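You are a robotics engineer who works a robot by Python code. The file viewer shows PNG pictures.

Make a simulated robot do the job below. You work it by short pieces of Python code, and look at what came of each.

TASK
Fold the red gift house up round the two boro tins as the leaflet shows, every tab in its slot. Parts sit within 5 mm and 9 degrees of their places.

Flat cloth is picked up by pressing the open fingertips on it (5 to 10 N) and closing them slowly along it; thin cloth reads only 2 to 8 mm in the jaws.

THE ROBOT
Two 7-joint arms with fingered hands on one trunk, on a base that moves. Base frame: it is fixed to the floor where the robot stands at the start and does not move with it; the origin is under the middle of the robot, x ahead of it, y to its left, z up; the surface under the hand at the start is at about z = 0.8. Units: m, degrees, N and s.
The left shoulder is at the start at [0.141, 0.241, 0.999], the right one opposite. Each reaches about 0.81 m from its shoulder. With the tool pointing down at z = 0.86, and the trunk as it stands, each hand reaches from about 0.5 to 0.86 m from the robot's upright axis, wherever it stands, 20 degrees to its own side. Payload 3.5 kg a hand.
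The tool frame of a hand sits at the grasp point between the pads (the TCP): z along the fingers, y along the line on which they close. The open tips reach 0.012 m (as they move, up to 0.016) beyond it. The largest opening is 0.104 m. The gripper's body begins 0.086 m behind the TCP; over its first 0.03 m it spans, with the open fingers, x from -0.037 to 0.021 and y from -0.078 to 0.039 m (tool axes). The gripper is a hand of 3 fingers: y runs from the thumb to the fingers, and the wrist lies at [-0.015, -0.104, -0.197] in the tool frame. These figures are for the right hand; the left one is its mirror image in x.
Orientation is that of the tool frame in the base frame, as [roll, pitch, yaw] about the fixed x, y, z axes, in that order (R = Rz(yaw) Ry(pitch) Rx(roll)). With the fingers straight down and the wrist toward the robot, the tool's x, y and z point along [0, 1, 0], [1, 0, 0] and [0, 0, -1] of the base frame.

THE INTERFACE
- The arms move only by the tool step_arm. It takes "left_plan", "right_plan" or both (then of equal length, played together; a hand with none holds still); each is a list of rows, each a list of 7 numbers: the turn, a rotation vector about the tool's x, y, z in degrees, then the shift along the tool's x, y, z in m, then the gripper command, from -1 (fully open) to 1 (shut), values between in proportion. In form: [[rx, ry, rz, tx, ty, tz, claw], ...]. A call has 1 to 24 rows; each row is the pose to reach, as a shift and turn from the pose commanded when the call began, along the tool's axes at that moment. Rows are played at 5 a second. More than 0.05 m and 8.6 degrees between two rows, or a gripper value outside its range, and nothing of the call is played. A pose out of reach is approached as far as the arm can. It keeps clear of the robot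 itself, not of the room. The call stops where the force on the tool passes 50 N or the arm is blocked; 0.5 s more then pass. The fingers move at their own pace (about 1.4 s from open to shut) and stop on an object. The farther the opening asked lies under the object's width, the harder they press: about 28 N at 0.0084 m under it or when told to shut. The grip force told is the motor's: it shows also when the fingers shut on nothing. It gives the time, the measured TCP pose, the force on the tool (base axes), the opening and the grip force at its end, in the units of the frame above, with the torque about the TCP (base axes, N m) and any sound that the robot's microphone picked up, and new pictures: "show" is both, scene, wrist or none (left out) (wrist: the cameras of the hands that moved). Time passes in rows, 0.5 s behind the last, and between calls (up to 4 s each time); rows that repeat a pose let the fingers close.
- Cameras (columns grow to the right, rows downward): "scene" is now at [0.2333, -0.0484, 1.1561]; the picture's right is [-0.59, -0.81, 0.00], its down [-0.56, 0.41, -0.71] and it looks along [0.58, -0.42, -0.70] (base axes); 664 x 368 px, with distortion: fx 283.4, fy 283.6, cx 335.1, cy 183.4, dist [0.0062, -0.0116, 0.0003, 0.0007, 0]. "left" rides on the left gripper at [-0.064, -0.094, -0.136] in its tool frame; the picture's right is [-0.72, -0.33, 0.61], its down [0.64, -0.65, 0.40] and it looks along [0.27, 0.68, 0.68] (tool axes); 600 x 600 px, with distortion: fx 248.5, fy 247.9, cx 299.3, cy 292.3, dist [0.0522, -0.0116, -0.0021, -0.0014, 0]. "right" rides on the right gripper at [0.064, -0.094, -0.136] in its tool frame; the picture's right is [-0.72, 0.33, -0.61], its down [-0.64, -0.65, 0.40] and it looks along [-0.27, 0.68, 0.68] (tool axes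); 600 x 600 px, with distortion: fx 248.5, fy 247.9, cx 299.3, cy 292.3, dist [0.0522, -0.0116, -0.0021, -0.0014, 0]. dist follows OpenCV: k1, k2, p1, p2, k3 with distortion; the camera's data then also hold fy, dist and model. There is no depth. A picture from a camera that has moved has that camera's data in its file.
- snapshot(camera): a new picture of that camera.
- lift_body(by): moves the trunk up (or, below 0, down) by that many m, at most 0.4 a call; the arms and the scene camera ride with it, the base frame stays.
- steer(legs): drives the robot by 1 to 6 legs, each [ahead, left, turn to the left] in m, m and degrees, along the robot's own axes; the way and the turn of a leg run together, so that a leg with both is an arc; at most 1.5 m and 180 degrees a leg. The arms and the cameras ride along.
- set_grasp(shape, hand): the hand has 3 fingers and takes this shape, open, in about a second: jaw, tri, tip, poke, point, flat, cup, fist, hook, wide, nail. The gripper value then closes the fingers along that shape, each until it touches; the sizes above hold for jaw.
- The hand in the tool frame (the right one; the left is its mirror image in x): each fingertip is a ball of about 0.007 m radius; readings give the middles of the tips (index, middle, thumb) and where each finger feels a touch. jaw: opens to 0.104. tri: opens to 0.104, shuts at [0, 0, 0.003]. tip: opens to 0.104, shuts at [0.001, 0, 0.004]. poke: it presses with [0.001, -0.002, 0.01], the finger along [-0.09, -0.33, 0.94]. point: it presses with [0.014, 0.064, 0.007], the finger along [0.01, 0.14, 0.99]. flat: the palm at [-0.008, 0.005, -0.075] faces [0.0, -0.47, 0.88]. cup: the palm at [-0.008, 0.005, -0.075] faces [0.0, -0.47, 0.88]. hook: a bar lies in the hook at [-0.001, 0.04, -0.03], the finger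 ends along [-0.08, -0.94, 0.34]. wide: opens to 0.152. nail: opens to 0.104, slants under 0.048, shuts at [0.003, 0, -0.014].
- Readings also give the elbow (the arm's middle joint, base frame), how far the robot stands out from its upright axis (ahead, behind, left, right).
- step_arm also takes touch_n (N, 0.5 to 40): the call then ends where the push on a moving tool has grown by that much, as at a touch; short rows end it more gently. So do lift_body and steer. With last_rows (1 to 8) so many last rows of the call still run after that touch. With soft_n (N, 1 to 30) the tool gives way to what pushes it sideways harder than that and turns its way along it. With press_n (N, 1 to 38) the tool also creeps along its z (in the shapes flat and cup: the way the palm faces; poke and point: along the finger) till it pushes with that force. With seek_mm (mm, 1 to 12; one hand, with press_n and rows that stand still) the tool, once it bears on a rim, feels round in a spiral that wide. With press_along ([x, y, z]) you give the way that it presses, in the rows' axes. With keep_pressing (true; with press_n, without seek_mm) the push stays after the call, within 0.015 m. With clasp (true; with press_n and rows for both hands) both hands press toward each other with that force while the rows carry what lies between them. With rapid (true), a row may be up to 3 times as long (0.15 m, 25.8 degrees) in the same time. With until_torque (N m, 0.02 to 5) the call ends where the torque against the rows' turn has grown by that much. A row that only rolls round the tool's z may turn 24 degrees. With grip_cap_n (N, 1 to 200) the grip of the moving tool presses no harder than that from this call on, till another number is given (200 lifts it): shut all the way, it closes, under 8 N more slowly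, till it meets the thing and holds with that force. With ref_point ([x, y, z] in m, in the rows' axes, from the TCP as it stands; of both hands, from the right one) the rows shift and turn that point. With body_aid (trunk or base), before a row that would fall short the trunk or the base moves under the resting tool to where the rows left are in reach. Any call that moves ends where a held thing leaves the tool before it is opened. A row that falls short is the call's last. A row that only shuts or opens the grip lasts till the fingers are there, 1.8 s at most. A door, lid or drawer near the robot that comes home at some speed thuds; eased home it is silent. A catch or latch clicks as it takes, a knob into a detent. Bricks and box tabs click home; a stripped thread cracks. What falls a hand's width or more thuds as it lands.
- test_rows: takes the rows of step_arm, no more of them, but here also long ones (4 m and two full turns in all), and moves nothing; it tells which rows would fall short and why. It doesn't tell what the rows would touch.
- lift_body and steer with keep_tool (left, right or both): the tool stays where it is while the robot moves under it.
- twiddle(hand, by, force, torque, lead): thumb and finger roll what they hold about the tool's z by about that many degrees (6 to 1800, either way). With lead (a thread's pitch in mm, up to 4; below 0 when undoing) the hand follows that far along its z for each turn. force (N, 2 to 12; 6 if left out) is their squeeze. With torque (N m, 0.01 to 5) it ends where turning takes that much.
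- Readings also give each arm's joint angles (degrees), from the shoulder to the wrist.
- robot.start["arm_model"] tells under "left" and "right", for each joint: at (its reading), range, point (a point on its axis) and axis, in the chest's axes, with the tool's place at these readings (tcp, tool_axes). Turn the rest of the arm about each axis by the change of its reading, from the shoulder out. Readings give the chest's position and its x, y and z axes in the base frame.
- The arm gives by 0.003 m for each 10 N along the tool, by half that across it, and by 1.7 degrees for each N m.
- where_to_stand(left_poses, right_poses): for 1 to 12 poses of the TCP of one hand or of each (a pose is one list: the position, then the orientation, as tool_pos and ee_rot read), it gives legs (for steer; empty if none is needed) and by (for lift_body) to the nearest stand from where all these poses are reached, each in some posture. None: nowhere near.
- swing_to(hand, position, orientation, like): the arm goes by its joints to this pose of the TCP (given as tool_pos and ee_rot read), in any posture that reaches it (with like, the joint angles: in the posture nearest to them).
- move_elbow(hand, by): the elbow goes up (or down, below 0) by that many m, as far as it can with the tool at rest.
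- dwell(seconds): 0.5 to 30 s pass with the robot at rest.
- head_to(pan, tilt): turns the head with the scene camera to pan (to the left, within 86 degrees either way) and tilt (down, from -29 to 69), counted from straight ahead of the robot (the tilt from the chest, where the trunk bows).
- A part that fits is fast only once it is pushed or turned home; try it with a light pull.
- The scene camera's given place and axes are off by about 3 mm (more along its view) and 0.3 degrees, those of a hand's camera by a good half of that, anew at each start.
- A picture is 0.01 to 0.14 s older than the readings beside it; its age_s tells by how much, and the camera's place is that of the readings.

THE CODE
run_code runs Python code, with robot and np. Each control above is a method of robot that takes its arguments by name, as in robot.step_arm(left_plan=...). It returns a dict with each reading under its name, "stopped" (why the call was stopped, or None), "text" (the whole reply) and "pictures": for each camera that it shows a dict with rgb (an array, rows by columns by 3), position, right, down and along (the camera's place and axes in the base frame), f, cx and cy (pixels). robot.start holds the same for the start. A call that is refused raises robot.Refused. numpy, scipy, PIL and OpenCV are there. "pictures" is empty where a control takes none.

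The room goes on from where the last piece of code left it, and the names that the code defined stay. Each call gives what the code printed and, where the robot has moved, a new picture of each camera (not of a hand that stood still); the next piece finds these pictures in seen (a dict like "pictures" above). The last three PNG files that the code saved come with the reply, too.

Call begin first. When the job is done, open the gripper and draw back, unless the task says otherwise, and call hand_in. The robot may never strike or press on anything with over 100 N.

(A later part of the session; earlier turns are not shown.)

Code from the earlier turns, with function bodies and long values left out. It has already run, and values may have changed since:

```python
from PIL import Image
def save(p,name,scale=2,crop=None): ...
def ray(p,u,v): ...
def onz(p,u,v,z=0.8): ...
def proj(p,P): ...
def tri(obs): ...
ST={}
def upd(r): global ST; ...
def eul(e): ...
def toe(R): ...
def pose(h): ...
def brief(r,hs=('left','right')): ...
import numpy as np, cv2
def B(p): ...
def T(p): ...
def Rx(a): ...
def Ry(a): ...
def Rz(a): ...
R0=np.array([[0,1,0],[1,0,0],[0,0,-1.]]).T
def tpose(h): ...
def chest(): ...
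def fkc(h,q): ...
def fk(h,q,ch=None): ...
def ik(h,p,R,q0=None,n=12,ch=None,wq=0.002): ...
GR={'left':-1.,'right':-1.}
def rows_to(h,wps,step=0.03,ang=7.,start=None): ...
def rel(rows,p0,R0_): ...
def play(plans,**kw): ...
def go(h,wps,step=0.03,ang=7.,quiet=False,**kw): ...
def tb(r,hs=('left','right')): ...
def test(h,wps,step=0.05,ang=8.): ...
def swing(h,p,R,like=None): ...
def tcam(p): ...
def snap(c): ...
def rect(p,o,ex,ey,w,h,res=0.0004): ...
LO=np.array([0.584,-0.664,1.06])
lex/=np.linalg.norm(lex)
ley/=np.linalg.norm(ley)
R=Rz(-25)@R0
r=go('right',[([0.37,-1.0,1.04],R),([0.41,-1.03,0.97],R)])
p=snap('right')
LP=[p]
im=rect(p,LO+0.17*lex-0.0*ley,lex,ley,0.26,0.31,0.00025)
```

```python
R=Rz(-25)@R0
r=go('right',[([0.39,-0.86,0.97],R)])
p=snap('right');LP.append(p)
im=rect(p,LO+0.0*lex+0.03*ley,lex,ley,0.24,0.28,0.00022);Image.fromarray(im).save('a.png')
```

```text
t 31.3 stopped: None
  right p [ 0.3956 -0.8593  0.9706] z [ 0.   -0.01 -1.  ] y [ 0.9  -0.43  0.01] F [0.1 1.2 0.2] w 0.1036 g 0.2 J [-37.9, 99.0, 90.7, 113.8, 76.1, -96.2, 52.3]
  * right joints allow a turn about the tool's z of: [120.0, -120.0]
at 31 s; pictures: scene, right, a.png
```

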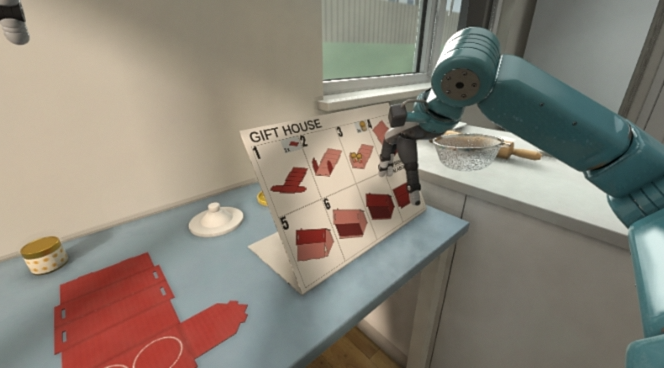

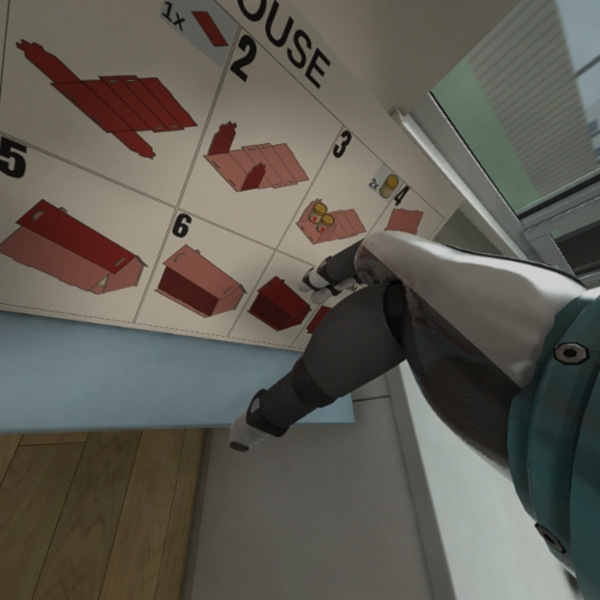

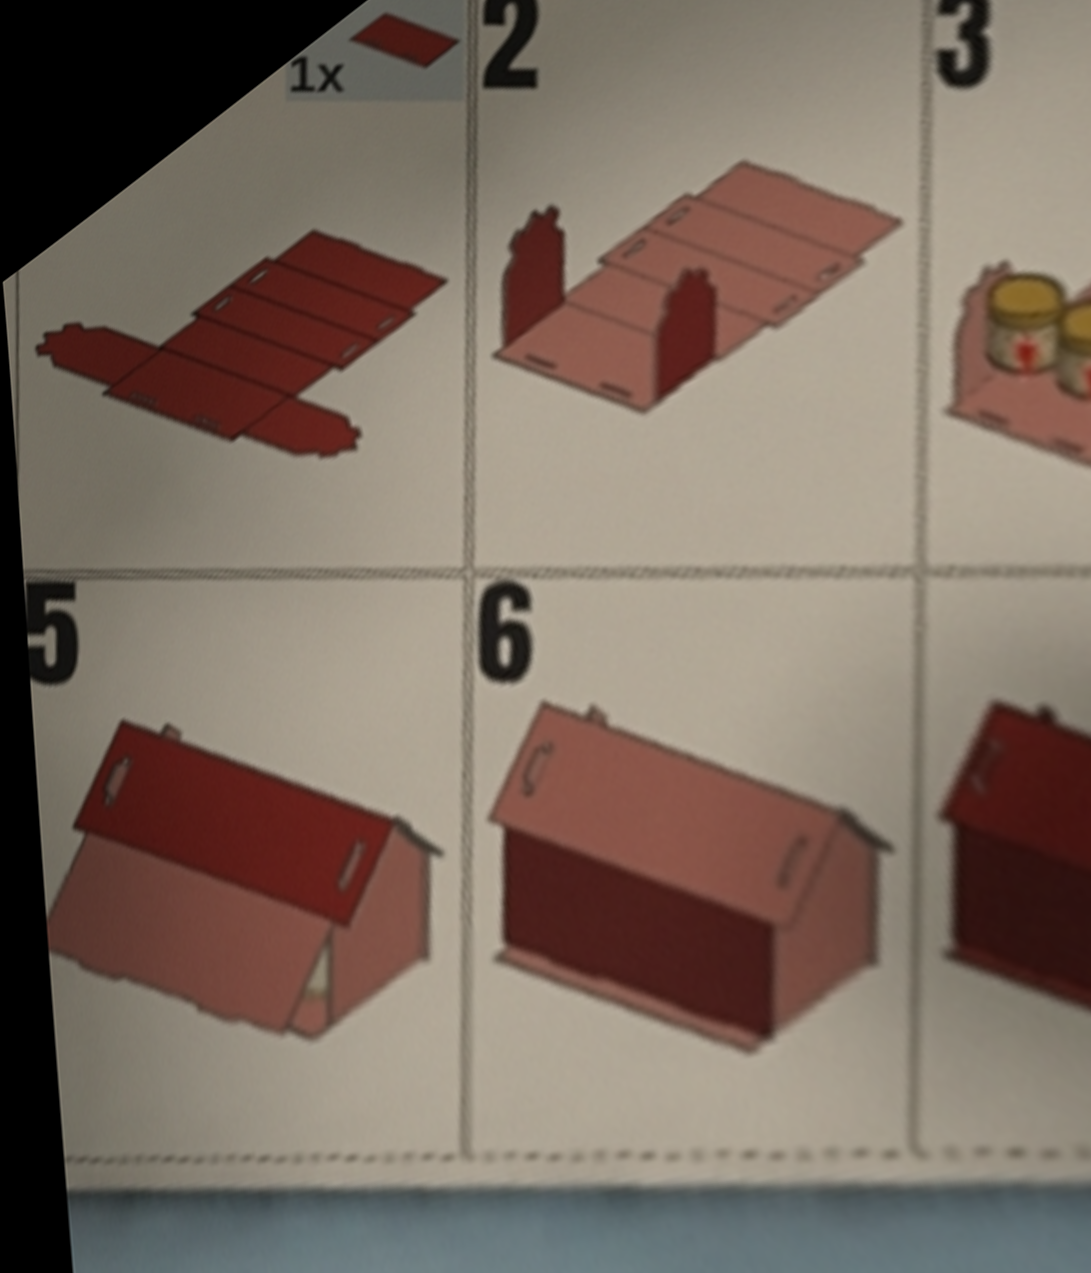

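```python
r=go('right',[([0.33,-0.75,1.0],Rz(-10)@R0),([0.42,-0.60,0.98],R0)])
r=go('left',[([0.42,-0.25,1.15],R0),([0.42,-0.24,0.98],R0)])
r=upd(robot.head_to(pan=0,tilt=35))
pr=snap('right');pl=snap('left');ps=snap('scene')
def top(p,u0,u1,v0,v1,z=0.8,res=0.0004,grid=0.05):
    im=rect(p,[u1,v1,z],[0,-1,0],[-1,0,0],v1-v0,u1-u0,res).copy()
    if grid:
        for u in np.arange(np.ceil(u0/grid)*grid,u1,grid):
            y=int(round((u1-u)/res));cv2.line(im,(0,y),(12,y),(255,255,0),1);cv2.putText(im,'%.2f'%u,(14,y+4),0,0.4,(255,255,0),1)
        for v in np.arange(np.ceil(v0/grid)*grid,v1,grid):
            x=int(round((v1-v)/res));cv2.line(im,(x,0),(x,12),(255,255,0),1);cv2.putText(im,'%.2f'%v,(x-18,24),0,0.4,(255,255,0),1)
    return im
for n,p in(('a',pr),('b',pl),('c',ps)): Image.fromarray(top(p,0.38,0.80,-0.64,-0.20)).save(n+'.png')
```

```text
t 34.0 stopped: None
  right p [ 0.414  -0.5981  0.9795] z [-0.  0. -1.] y [ 1.  0. -0.] F [-1.2 -0.   0.3] w 0.1036 g 0.1 J [-40.1, 131.9, 92.7, 118.5, 84.7, -89.6, 69.9]
  * right joints allow a turn about the tool's z of: [40.0, -130.0]
t 37.3 stopped: None
  left p [ 0.4208 -0.2402  0.9788] z [-0.  0. -1.] y [ 1.   -0.01 -0.  ] F [-0.3 -0.3  0.4] w 0.1039 g 0.0 J [132.9, 47.8, -79.3, 118.5, 81.7, -95.0, 69.7]
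  * left joints allow a turn about the tool's z of: [160.0, -130.0]
at 39 s; pictures: scene, right, left, a.png, b.png, c.png
```

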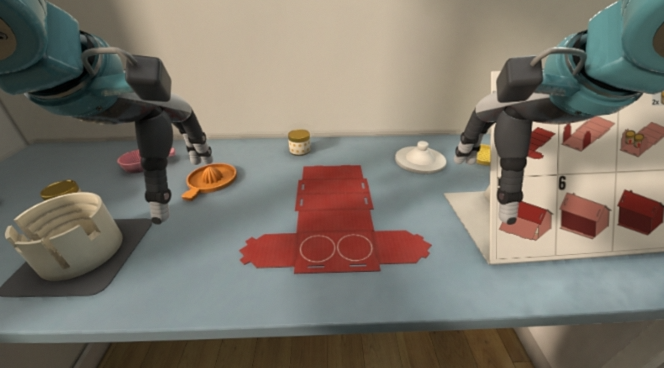

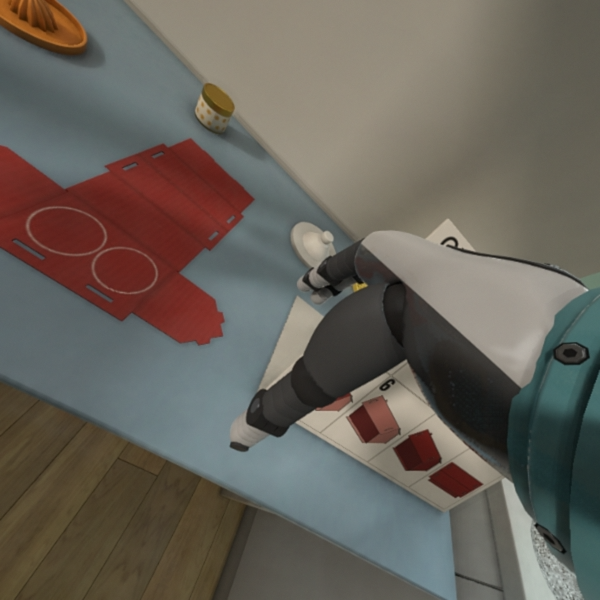

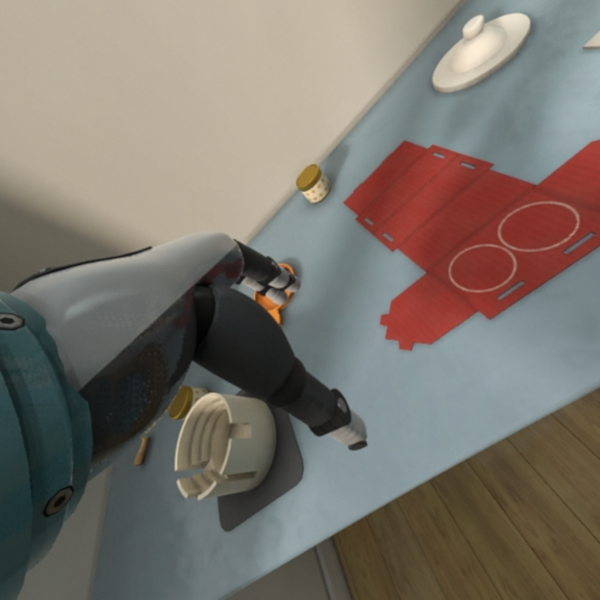

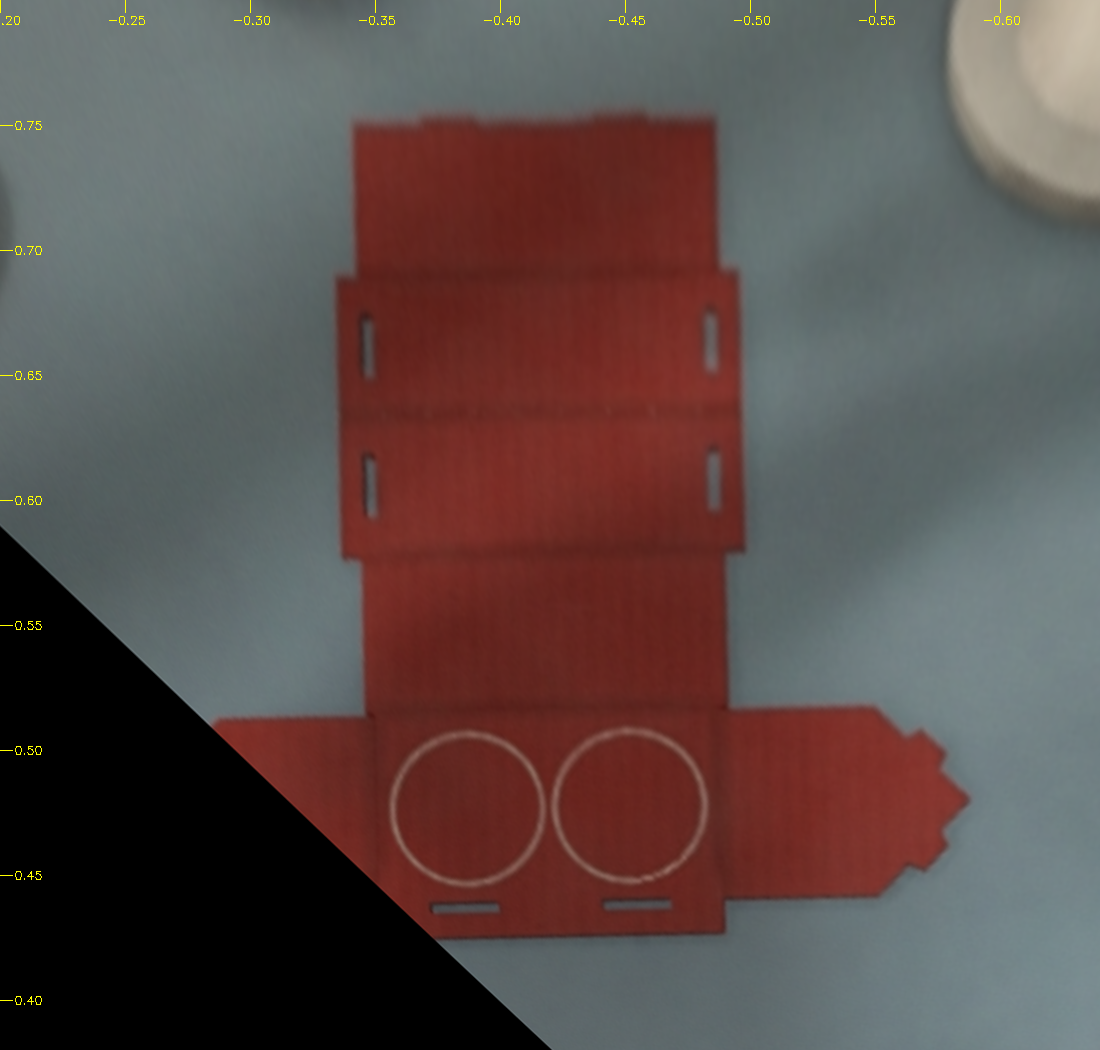

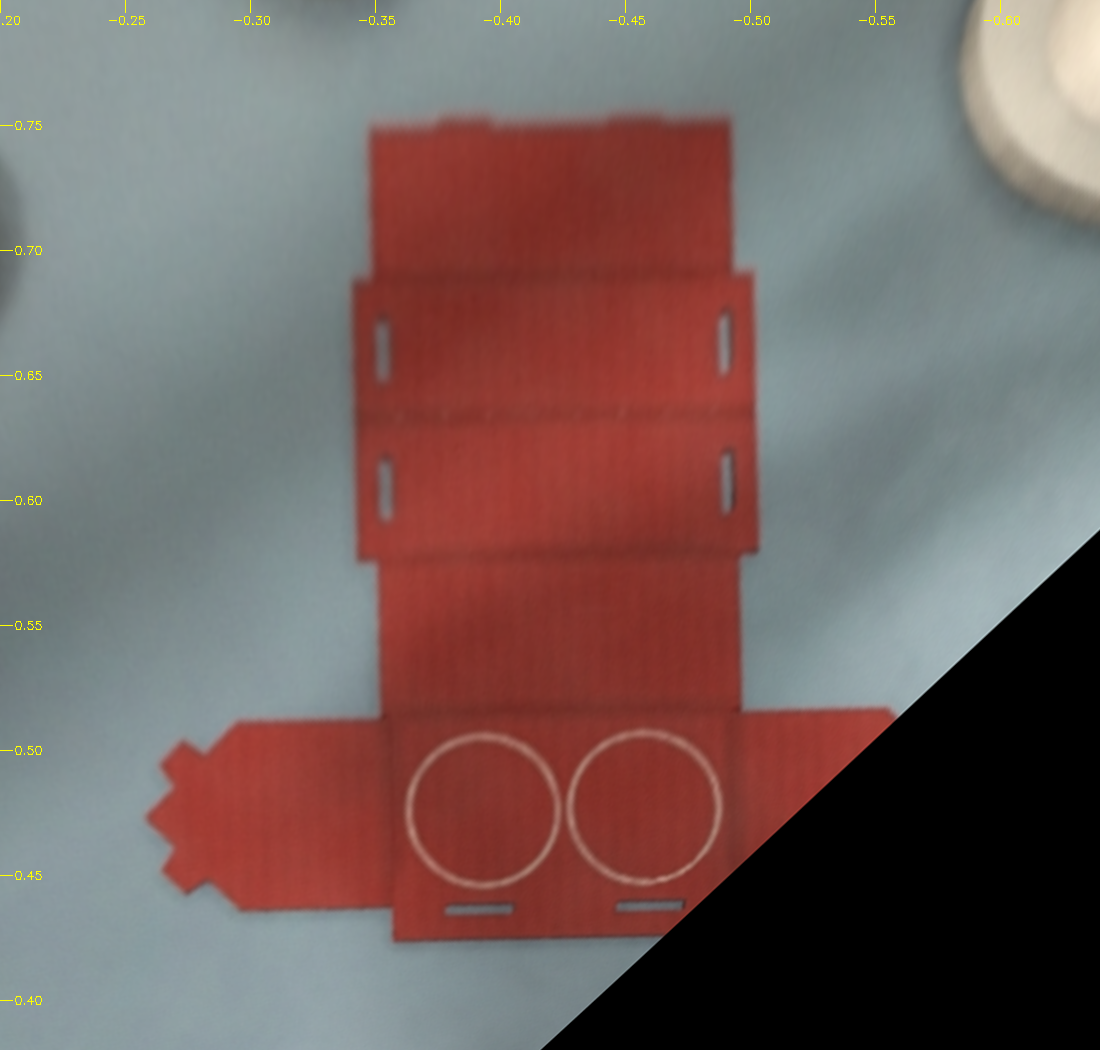

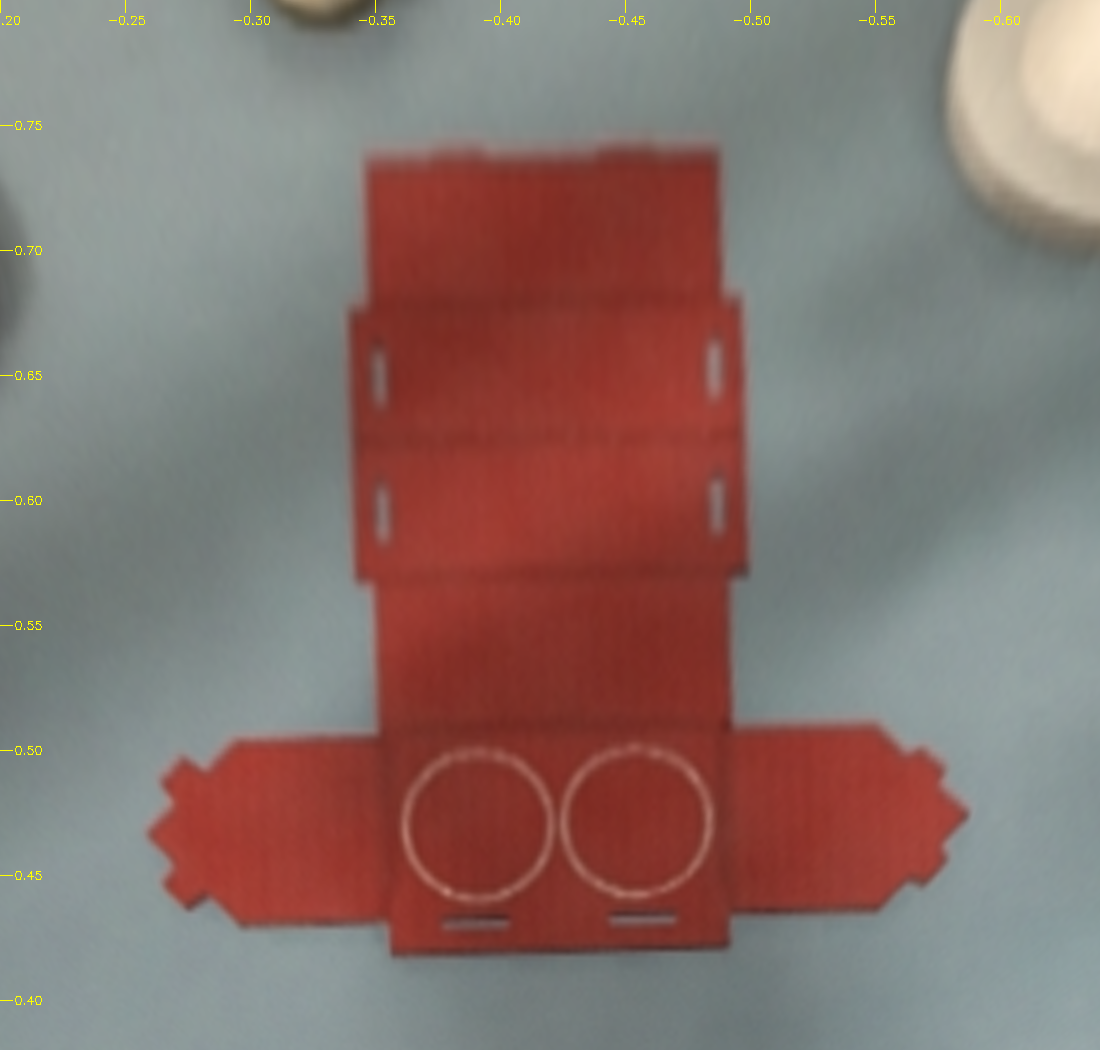

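```python
VIEWS=[pr,pl,ps]
r=go('right',[([0.47,-0.46,1.0],Rz(20)@R0)])
r=go('left',[([0.44,-0.26,0.93],Rz(-50)@R0)])
r=upd(robot.set_grasp(shape='nail',hand='right'));GR['right']=-1
print(r['right_fingertips'])
def crop_at(p,P,half=60,scale=4):
    u,v=proj(p,P)[0];u=int(u);v=int(v)
    im=cv2.copyMakeBorder(p['rgb'],400,400,400,400,cv2.BORDER_CONSTANT)
    return cv2.resize(im[v+400-half:v+400+half,u+400-half:u+400+half],None,fx=scale,fy=scale,interpolation=cv2.INTER_CUBIC)
ims=[];ims2=[]
for g in(-1,0,0.3,0.6,0.8,1.0):
    r=go('right',[(None,None,g)],quiet=True)
    print(g,r['right_gripper_width'],r['right_fingertips'])
    P=tpose('right')[0]
    ims.append(crop_at(snap('left'),P+[0,0,0.02],100,2.2));ims2.append(crop_at(snap('right'),P,110,2))
Image.fromarray(np.vstack([np.hstack(ims[:3]),np.hstack(ims[3:])])).save('a.png')
Image.fromarray(np.vstack([np.hstack(ims2[:3]),np.hstack(ims2[3:])])).save('b.png')
```

```text
t 39.8 stopped: None
  right p [ 0.451  -0.5105  0.9922] z [-0. -0. -1.] y [ 0.98  0.21 -0.  ] F [0.  1.  0.1] w 0.1036 g 0.1 J [-42.1, 146.9, 92.7, 104.4, 85.4, -82.7, 60.1]
  * right hand out of reach, approached as far as the arm can: row 4 (row 4: joint 2 at its end (1 is at the shoulder); short by 0.025 m and 4.0 degrees)
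  * right joints allow a turn about the tool's z of: [0.0, -70.0]
t 41.8 stopped: None
  left p [ 0.4405 -0.2586  0.9309] z [ 0. -0. -1.] y [ 0.65 -0.76  0.  ] F [-0.4 -0.1 -0.1] w 0.1039 g 0.1 J [120.5, 52.5, -75.5, 109.3, 97.0, -72.4, 10.6]
  * left joints allow a turn about the tool's z of: [150.0, -190.0]
[[0.0008, 0.0577, 0.0021], [-0.0094, -0.003, -0.0451], [0.0006, -0.059, 0.0023]]
-1 0.1037 [[0.0012, 0.0586, 0.0019], [-0.009, -0.0046, -0.0475], [0.0006, -0.059, 0.0023]]
0 0.0533 [[0.001, 0.0266, -0.011], [-0.0092, -0.0038, -0.0502], [-0.0002, -0.0293, -0.0105]]
0.3 0.0368 [[0.0017, 0.0245, -0.0139], [-0.0084, -0.0042, -0.0471], [0.0011, -0.0259, -0.0152]]
0.6 0.0211 [[0.0035, 0.0169, -0.0143], [-0.0084, -0.0042, -0.0471], [0.0018, -0.017, -0.0143]]
0.8 0.0096 [[0.0031, 0.0119, -0.0139], [-0.0084, -0.0042, -0.0471], [0.0034, -0.0128, -0.0151]]
1.0 0.0003 [[0.0048, 0.0033, -0.014], [-0.0096, -0.0038, -0.0483], [0.0022, -0.0069, -0.014]]
at 50 s; pictures: scene, right, left, a.png, b.png
```

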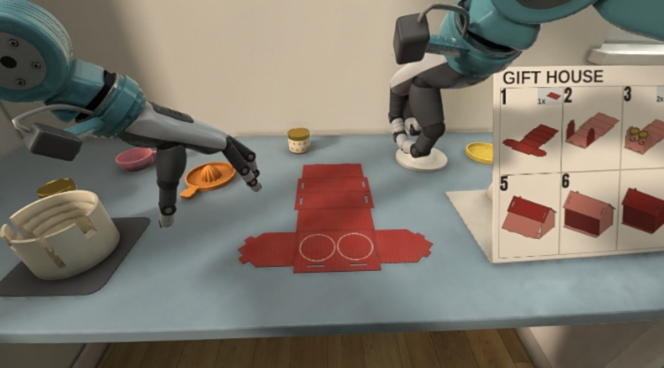

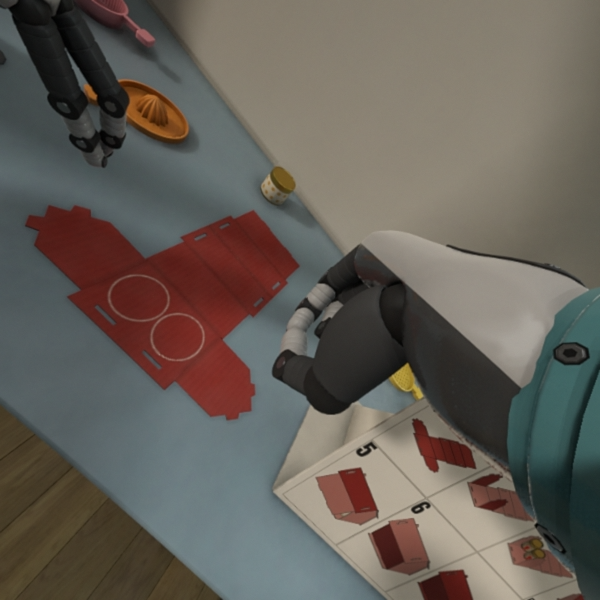

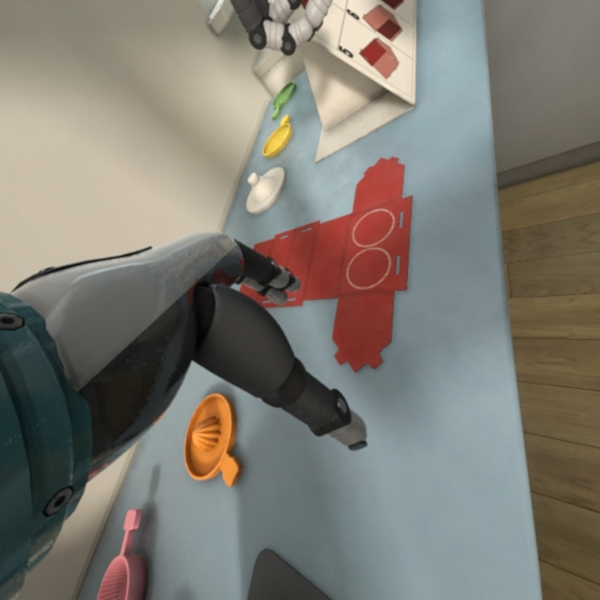

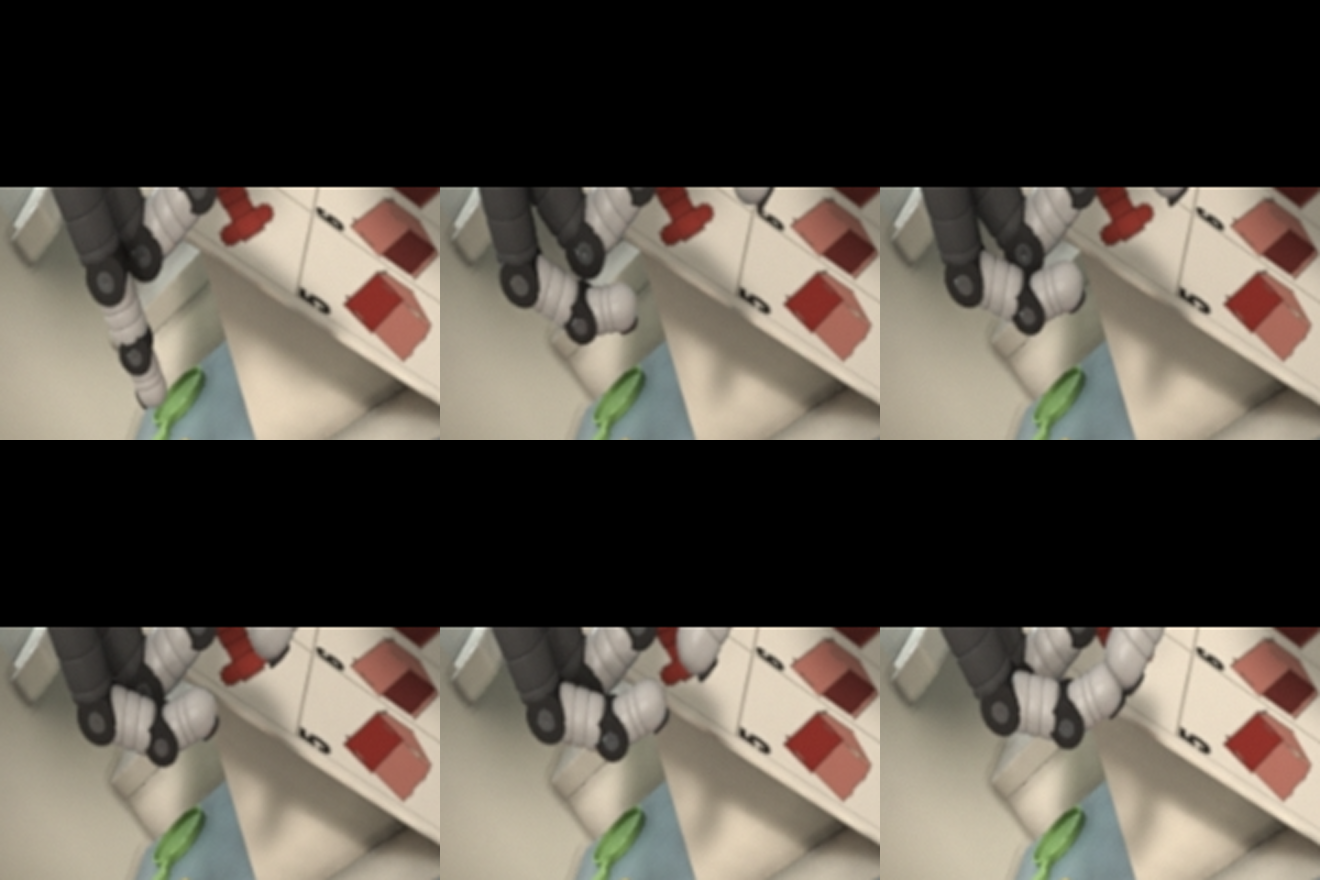

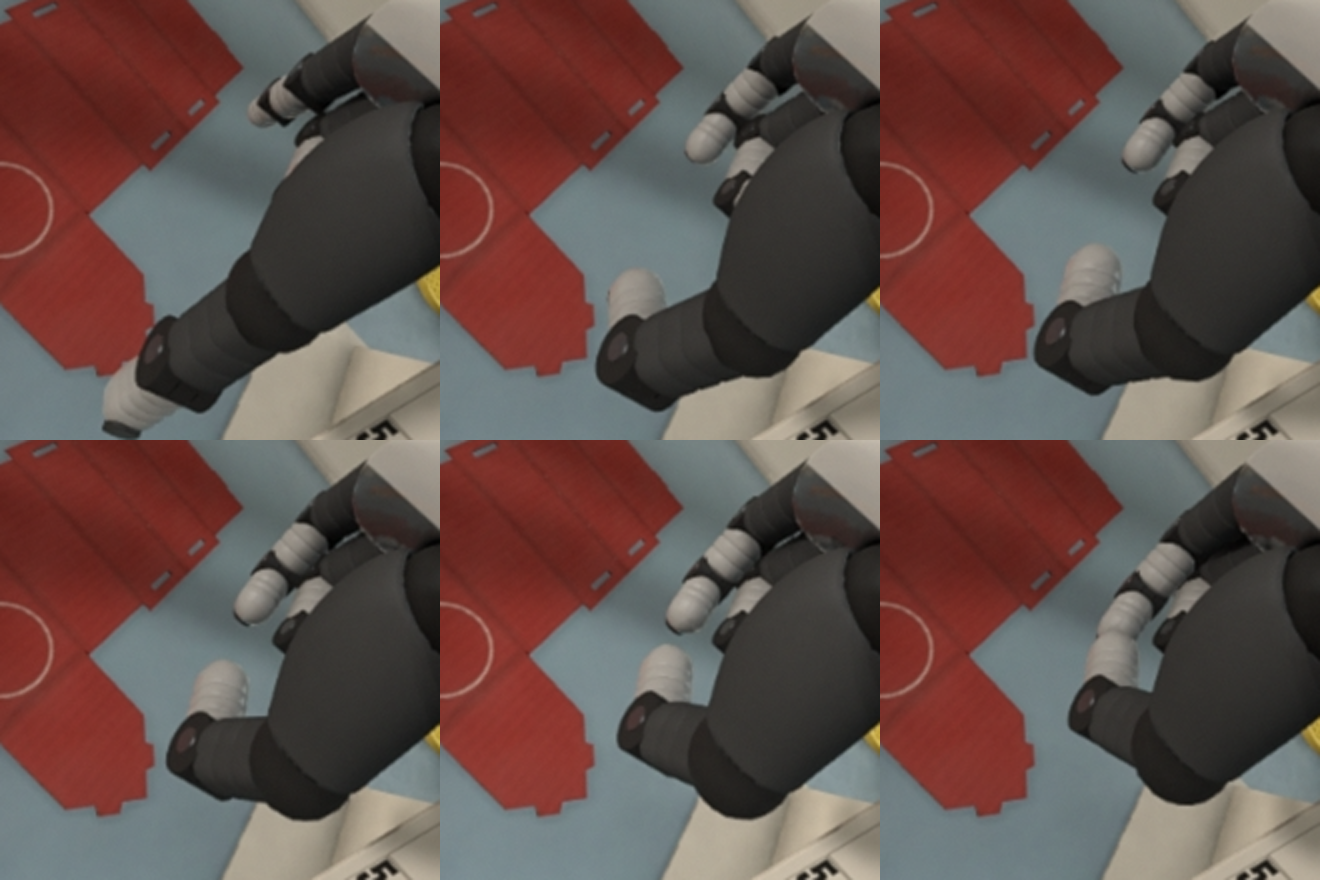

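```python
r=go('right',[([0.36,-0.62,1.05],R0),([0.26,-0.84,1.10],Rz(-15)@R0)])
P,R=tpose('right');q0=np.array(ST['right_joint angles'])
sols=ik('right',P,R,q0=[q0[0]+180,180-q0[1],q0[2]-180,*q0[3:]])
for o in sols: print(o[0],o[1].round(0),o[2])
q1=np.array([q0[0]+180,180-q0[1],q0[2]-180,*q0[3:]])
for t in np.linspace(0,1,6):
    p,_,pts=fk('right',q0+(q1-q0)*t);print(p,pts[3],pts[5])
```

```text
t 54.0 stopped: None
  right p [ 0.2627 -0.8401  1.0994] z [ 0.  0. -1.] y [ 0.97 -0.26  0.  ] F [-0.7 -0.2  0.7] w 0.0003 g 27.9 J [13.1, 100.5, 70.3, 111.7, 100.0, -115.6, 42.5]
  * right joints allow a turn about the tool's z of: [90.0, -110.0]
24.672372095392802 [ 58. 121.   9. 112. 115. -90.  35.] [-0.0579 -0.9116  1.1377]
23.49187632168683 [  58.  120.   10.  112.  -66.   92. -145.] [-0.0541 -0.9146  1.1343]
4.088686847554811 [ 147.  -18.   58.  112. -103. -111.  -85.] [ 0.2466 -0.588   1.1834]
[ 0.2627 -0.8405  1.0995] [ 0.0363 -0.9482  1.074 ] [ 0.1571 -0.8285  1.2963]
[ 0.2471 -0.8666  1.0842] [ 0.0135 -0.9543  1.0488] [ 0.1406 -0.8634  1.281 ]
[ 0.2511 -0.8687  1.0676] [ 0.0193 -0.9578  1.0245] [ 0.1443 -0.8834  1.2637]
[ 0.2652 -0.8528  1.0657] [ 0.0401 -0.9574  1.0219] [ 0.1599 -0.8766  1.2617]
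[ 0.2726 -0.8373  1.0796] [ 0.0519 -0.9535  1.0438] [ 0.1679 -0.8507  1.2769]
[ 0.2627 -0.8405  1.0993] [ 0.0363 -0.9482  1.0738] [ 0.157  -0.8285  1.2962]
at 54 s; pictures: scene, right
```

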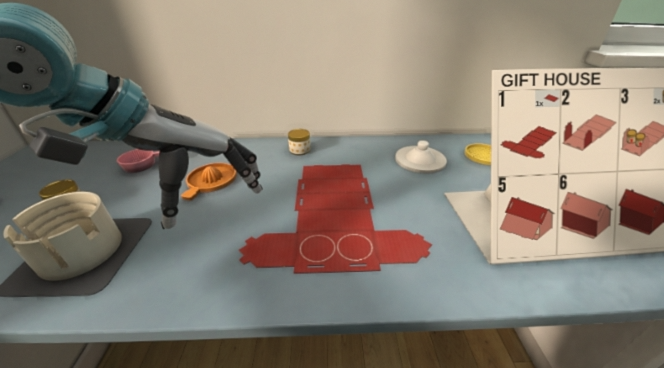

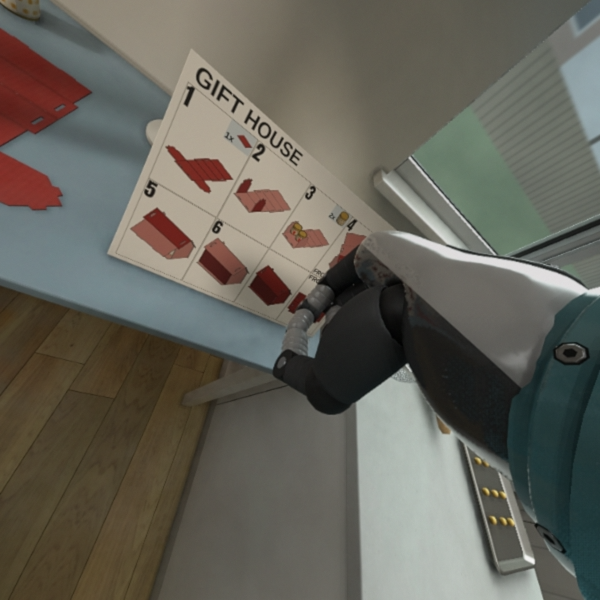

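```python
P=np.array([0.33,-0.62,1.08]);R=R0
sols=ik('right',P,R,q0=[133,48,-79,118,82,-95,70])
for o in sols: print(o[0],o[1].round(0),o[2])
q1=min(sols,key=lambda o:np.abs(o[1]-[133,48,-79,118,82,-95,70]).sum())[1]
ok=True
for t in np.linspace(0,1,9):
    p,_,pts=fk('right',q0+(q1-q0)*t);print(p,pts[3],pts[5])
    if p[0]>0.40 or p[2]<0.98: ok=False
print(ok)
if ok: r=swing('right',P,R,like=q1)
```

```text
16.16882034237321 [  3. 131.  67. 118. 113. -84.  62.] [ 0.0919 -0.8681  1.1986]
15.8988079115162 [   4.  131.   66.  118.  -67.   83. -118.] [ 0.0893 -0.8672  1.2004]
9.825527073324395 [ 151.   50.  -74.  117.  -79.  105. -112.] [ 0.1734 -0.8733  1.1398]
9.589713836332024 [ 151.   50.  -74.  117.  101. -105.   68.] [ 0.1743 -0.8731  1.1391]
[ 0.2627 -0.8405  1.0995] [ 0.0363 -0.9482  1.074 ] [ 0.1571 -0.8285  1.2963]
[ 0.2607 -0.8537  1.0774] [ 0.0258 -0.9556  1.0416] [ 0.1525 -0.8619  1.273 ]
[ 0.2714 -0.8483  1.0558] [ 0.0349 -0.9586  1.01  ] [ 0.1616 -0.8824  1.2477]
[ 0.2912 -0.8236  1.0424] [ 0.0609 -0.9565  0.9883] [ 0.1834 -0.8832  1.2291]
[ 0.3128 -0.7832  1.0407] [ 0.0975 -0.9491  0.9832] [ 0.2108 -0.8616  1.2238]
[ 0.3285 -0.7336  1.0489] [ 0.1358 -0.9363  0.9984] [ 0.2339 -0.8189  1.2328]
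[ 0.3348 -0.6837  1.061 ] [ 0.1664 -0.9187  1.0331] [ 0.2445 -0.7608  1.2506]
[ 0.3336 -0.643   1.0717] [ 0.181  -0.8973  1.0826] [ 0.2401 -0.696   1.2679]
[ 0.33 -0.62  1.08] [ 0.1743 -0.8731  1.1391] [ 0.2256 -0.6352  1.2773]
True
Traceback (most recent call last):
  File "code14", line 10, in <module>
    if ok: r=swing('right',P,R,like=q1)
             ~~~~~^^^^^^^^^^^^^^^^^^^^^
Refused: it found no way there; nothing moved
at 54 s; pictures: scene
```

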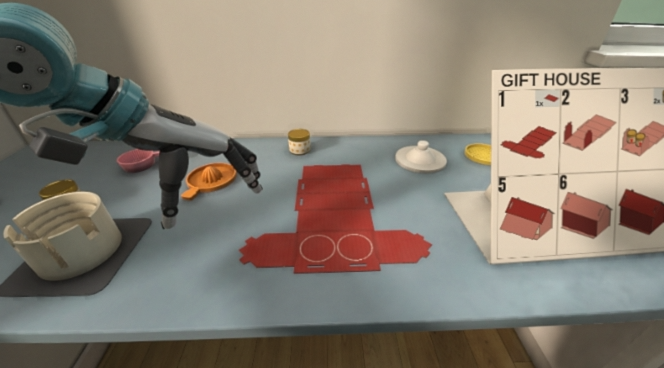

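```python
r=go('right',[([0.28,-0.82,1.06],Rz(-5)@Ry(-15)@R0,-1)])
q0=np.array(ST['right_joint angles'])
for P,R in [([0.33,-0.72,1.02],Ry(-15)@R0),([0.30,-0.76,1.0],Ry(-15)@R0),([0.34,-0.66,1.0],Ry(-15)@R0)]:
    P=np.array(P)
    sols=ik('right',P,R,q0=[133,60,-79,118,82,-95,70],n=1)
    for o in sols: print(o[0],o[1].round(0),o[2])
    try:
        r=swing('right',P,R,like=[125,60,-79,118,82,-90,70]);break
    except robot.Refused as e: print(e)
```

```text
t 55.7 stopped: None
  right p [ 0.2785 -0.8201  1.0597] z [ 0.25 -0.02 -0.97] y [ 0.96 -0.09  0.25] F [-0.7  0.4  0.2] w 0.095 g 0.0 J [14.6, 86.5, 71.0, 128.8, 94.3, -103.9, 38.5]
  * right joints allow a turn about the tool's z of: [150.0, -190.0]
5.2712845335110785 [124.  80. -52. 139.  87. -95.  56.] [ 0.0855 -0.95    1.0298]
t 60.4 stopped: None
  right p [ 0.331  -0.7208  1.0217] z [ 0.26 -0.   -0.97] y [0.97 0.   0.26] F [0.2 0.8 1.2] w 0.0949 g 0.0 J [126.7, 80.6, -55.5, 138.9, 86.4, -93.2, 56.0]
at 61 s; pictures: scene, right
```

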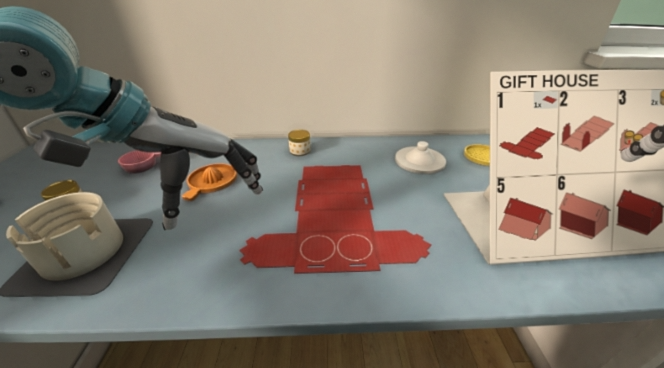

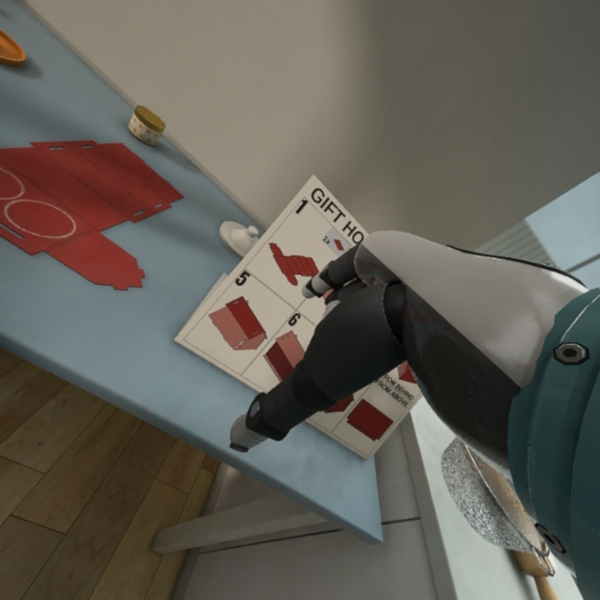

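```python
r=go('right',[([0.40,-0.56,1.02],Ry(-10)@R0),([0.46,-0.50,1.04],R0)])
r=go('left',[([0.46,-0.34,0.93],Rz(-60)@Ry(-15)@R0)])
p=snap('left');print(p['position'],proj(p,tpose('right')[0]))
```

```text
t 64.9 stopped: None
  right p [ 0.4589 -0.4994  1.038 ] z [-0.01 -0.   -1.  ] y [ 1.   -0.   -0.01] F [ 0.7 -0.2 -0.1] w 0.0949 g 0.0 J [131.3, 23.5, -72.5, 94.4, 76.9, -102.0, 67.0]
  * right joints allow a turn about the tool's z of: [90.0, -120.0]
t 66.2 stopped: None
  left p [ 0.4586 -0.3382  0.9286] z [ 0.13 -0.23 -0.97] y [ 0.48 -0.84  0.26] F [-0.3 -0.1 -0.2] w 0.1039 g 0.0 J [109.3, 46.9, -72.0, 108.4, 92.9, -54.9, 3.1]
  * left joints allow a turn about the tool's z of: [160.0, -200.0]
[ 0.3414 -0.2619  1.0348] [[260.9009 113.0687]]
at 67 s; pictures: scene, right, left
```

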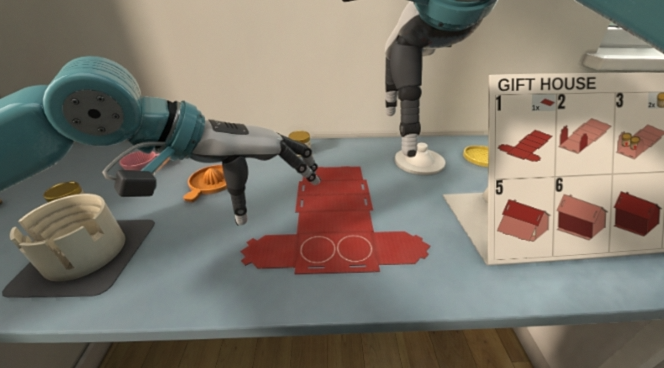

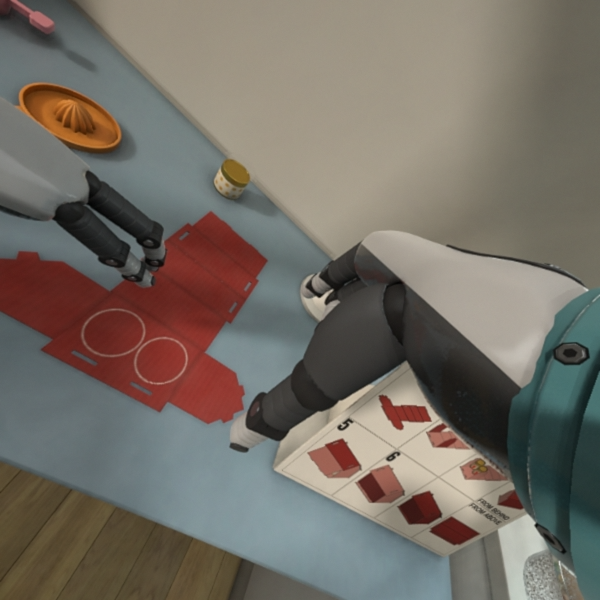

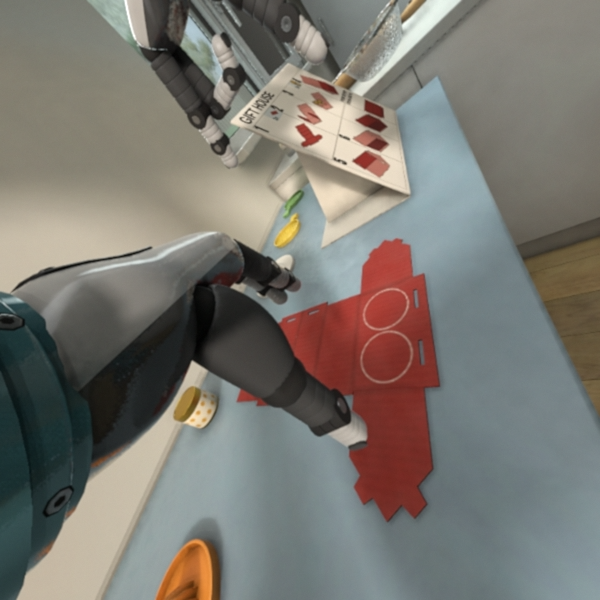

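```python
r=go('left',[([0.50,-0.32,0.93],Rz(-60)@Ry(-15)@R0)])
r=go('right',[([0.41,-0.43,1.04],R0)])
def profile(p,h,y0=-0.09,y1=0.09,z0=-0.07,z1=0.03,res=0.0003):
    P,R=tpose(h)
    im=rect(p,P+R@[0,y0,z0],R[:,1],R[:,2],y1-y0,z1-z0,res).copy()
    for y in np.arange(np.ceil(y0/0.01)*0.01,y1,0.01):
        x=int(round((y-y0)/res));cv2.line(im,(x,im.shape[0]-(14 if abs(y)<1e-6 else 6)),(x,im.shape[0]),(255,255,0),1)
    for z in np.arange(np.ceil(z0/0.01)*0.01,z1,0.01):
        x=int(round((z-z0)/res));cv2.line(im,(0,x),(14 if abs(z)<1e-6 else 6,x),(255,255,0),1)
    for t in ST[h+'_fingertips']:
        cv2.circle(im,(int((t[1]-y0)/res),int((t[2]-z0)/res)),int(0.007/res),(0,255,0),1)
    return im
ims=[]
for g in(-1,-0.4,0,0.2,0.6,1.0):
    r=go('right',[(None,None,g)],quiet=True);r=upd(robot.dwell(seconds=0.5))
    print(g,r['right_gripper_width'],r['right_fingertips'])
    ims.append(profile(snap('left'),'right'))
Image.fromarray(np.vstack([np.hstack(ims[i:i+2]) for i in(0,2,4)])).save('a.png')
```

```text
t 69.5 stopped: None
  left p [ 0.4989 -0.3217  0.9309] z [ 0.13 -0.22 -0.97] y [ 0.49 -0.83  0.26] F [-0.4  0.4  0.3] w 0.1039 g 0.0 J [108.8, 44.7, -71.8, 97.9, 97.4, -55.9, -6.7]
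  * left joints allow a turn about the tool's z of: [100.0, -210.0]
t 71.0 stopped: None
  right p [ 0.4111 -0.4295  1.038 ] z [ 0.    0.01 -1.  ] y [ 1.   -0.01  0.  ] F [-0.6  0.3 -0.3] w 0.0949 g 0.0 J [139.2, 15.2, -78.4, 97.0, 83.9, -99.8, 80.3]
  * right joints allow a turn about the tool's z of: [90.0, -140.0]
-1 0.0949 [[-0.0003, 0.0555, 0.0036], [-0.0095, -0.0042, -0.0465], [0.0002, -0.0593, 0.0017]]
-0.4 0.0729 [[-0.0001, 0.0426, 0.004], [-0.0095, -0.0042, -0.0465], [0.0004, -0.0444, 0.0027]]
0 0.0513 [[0.0012, 0.0329, -0.0105], [-0.0095, -0.0042, -0.0465], [0.0001, -0.0337, -0.0118]]
0.2 0.042 [[0.0007, 0.0276, -0.0148], [-0.0097, -0.0034, -0.0477], [0.0012, -0.0284, -0.0145]]
0.6 0.0214 [[0.0029, 0.0182, -0.014], [-0.0097, -0.0034, -0.0477], [0.0018, -0.0186, -0.0149]]
1.0 0.0 [[0.004, 0.0022, -0.0134], [-0.009, -0.004, -0.0526], [0.0016, -0.0073, -0.0153]]
at 84 s; pictures: scene, right, left, a.png
```

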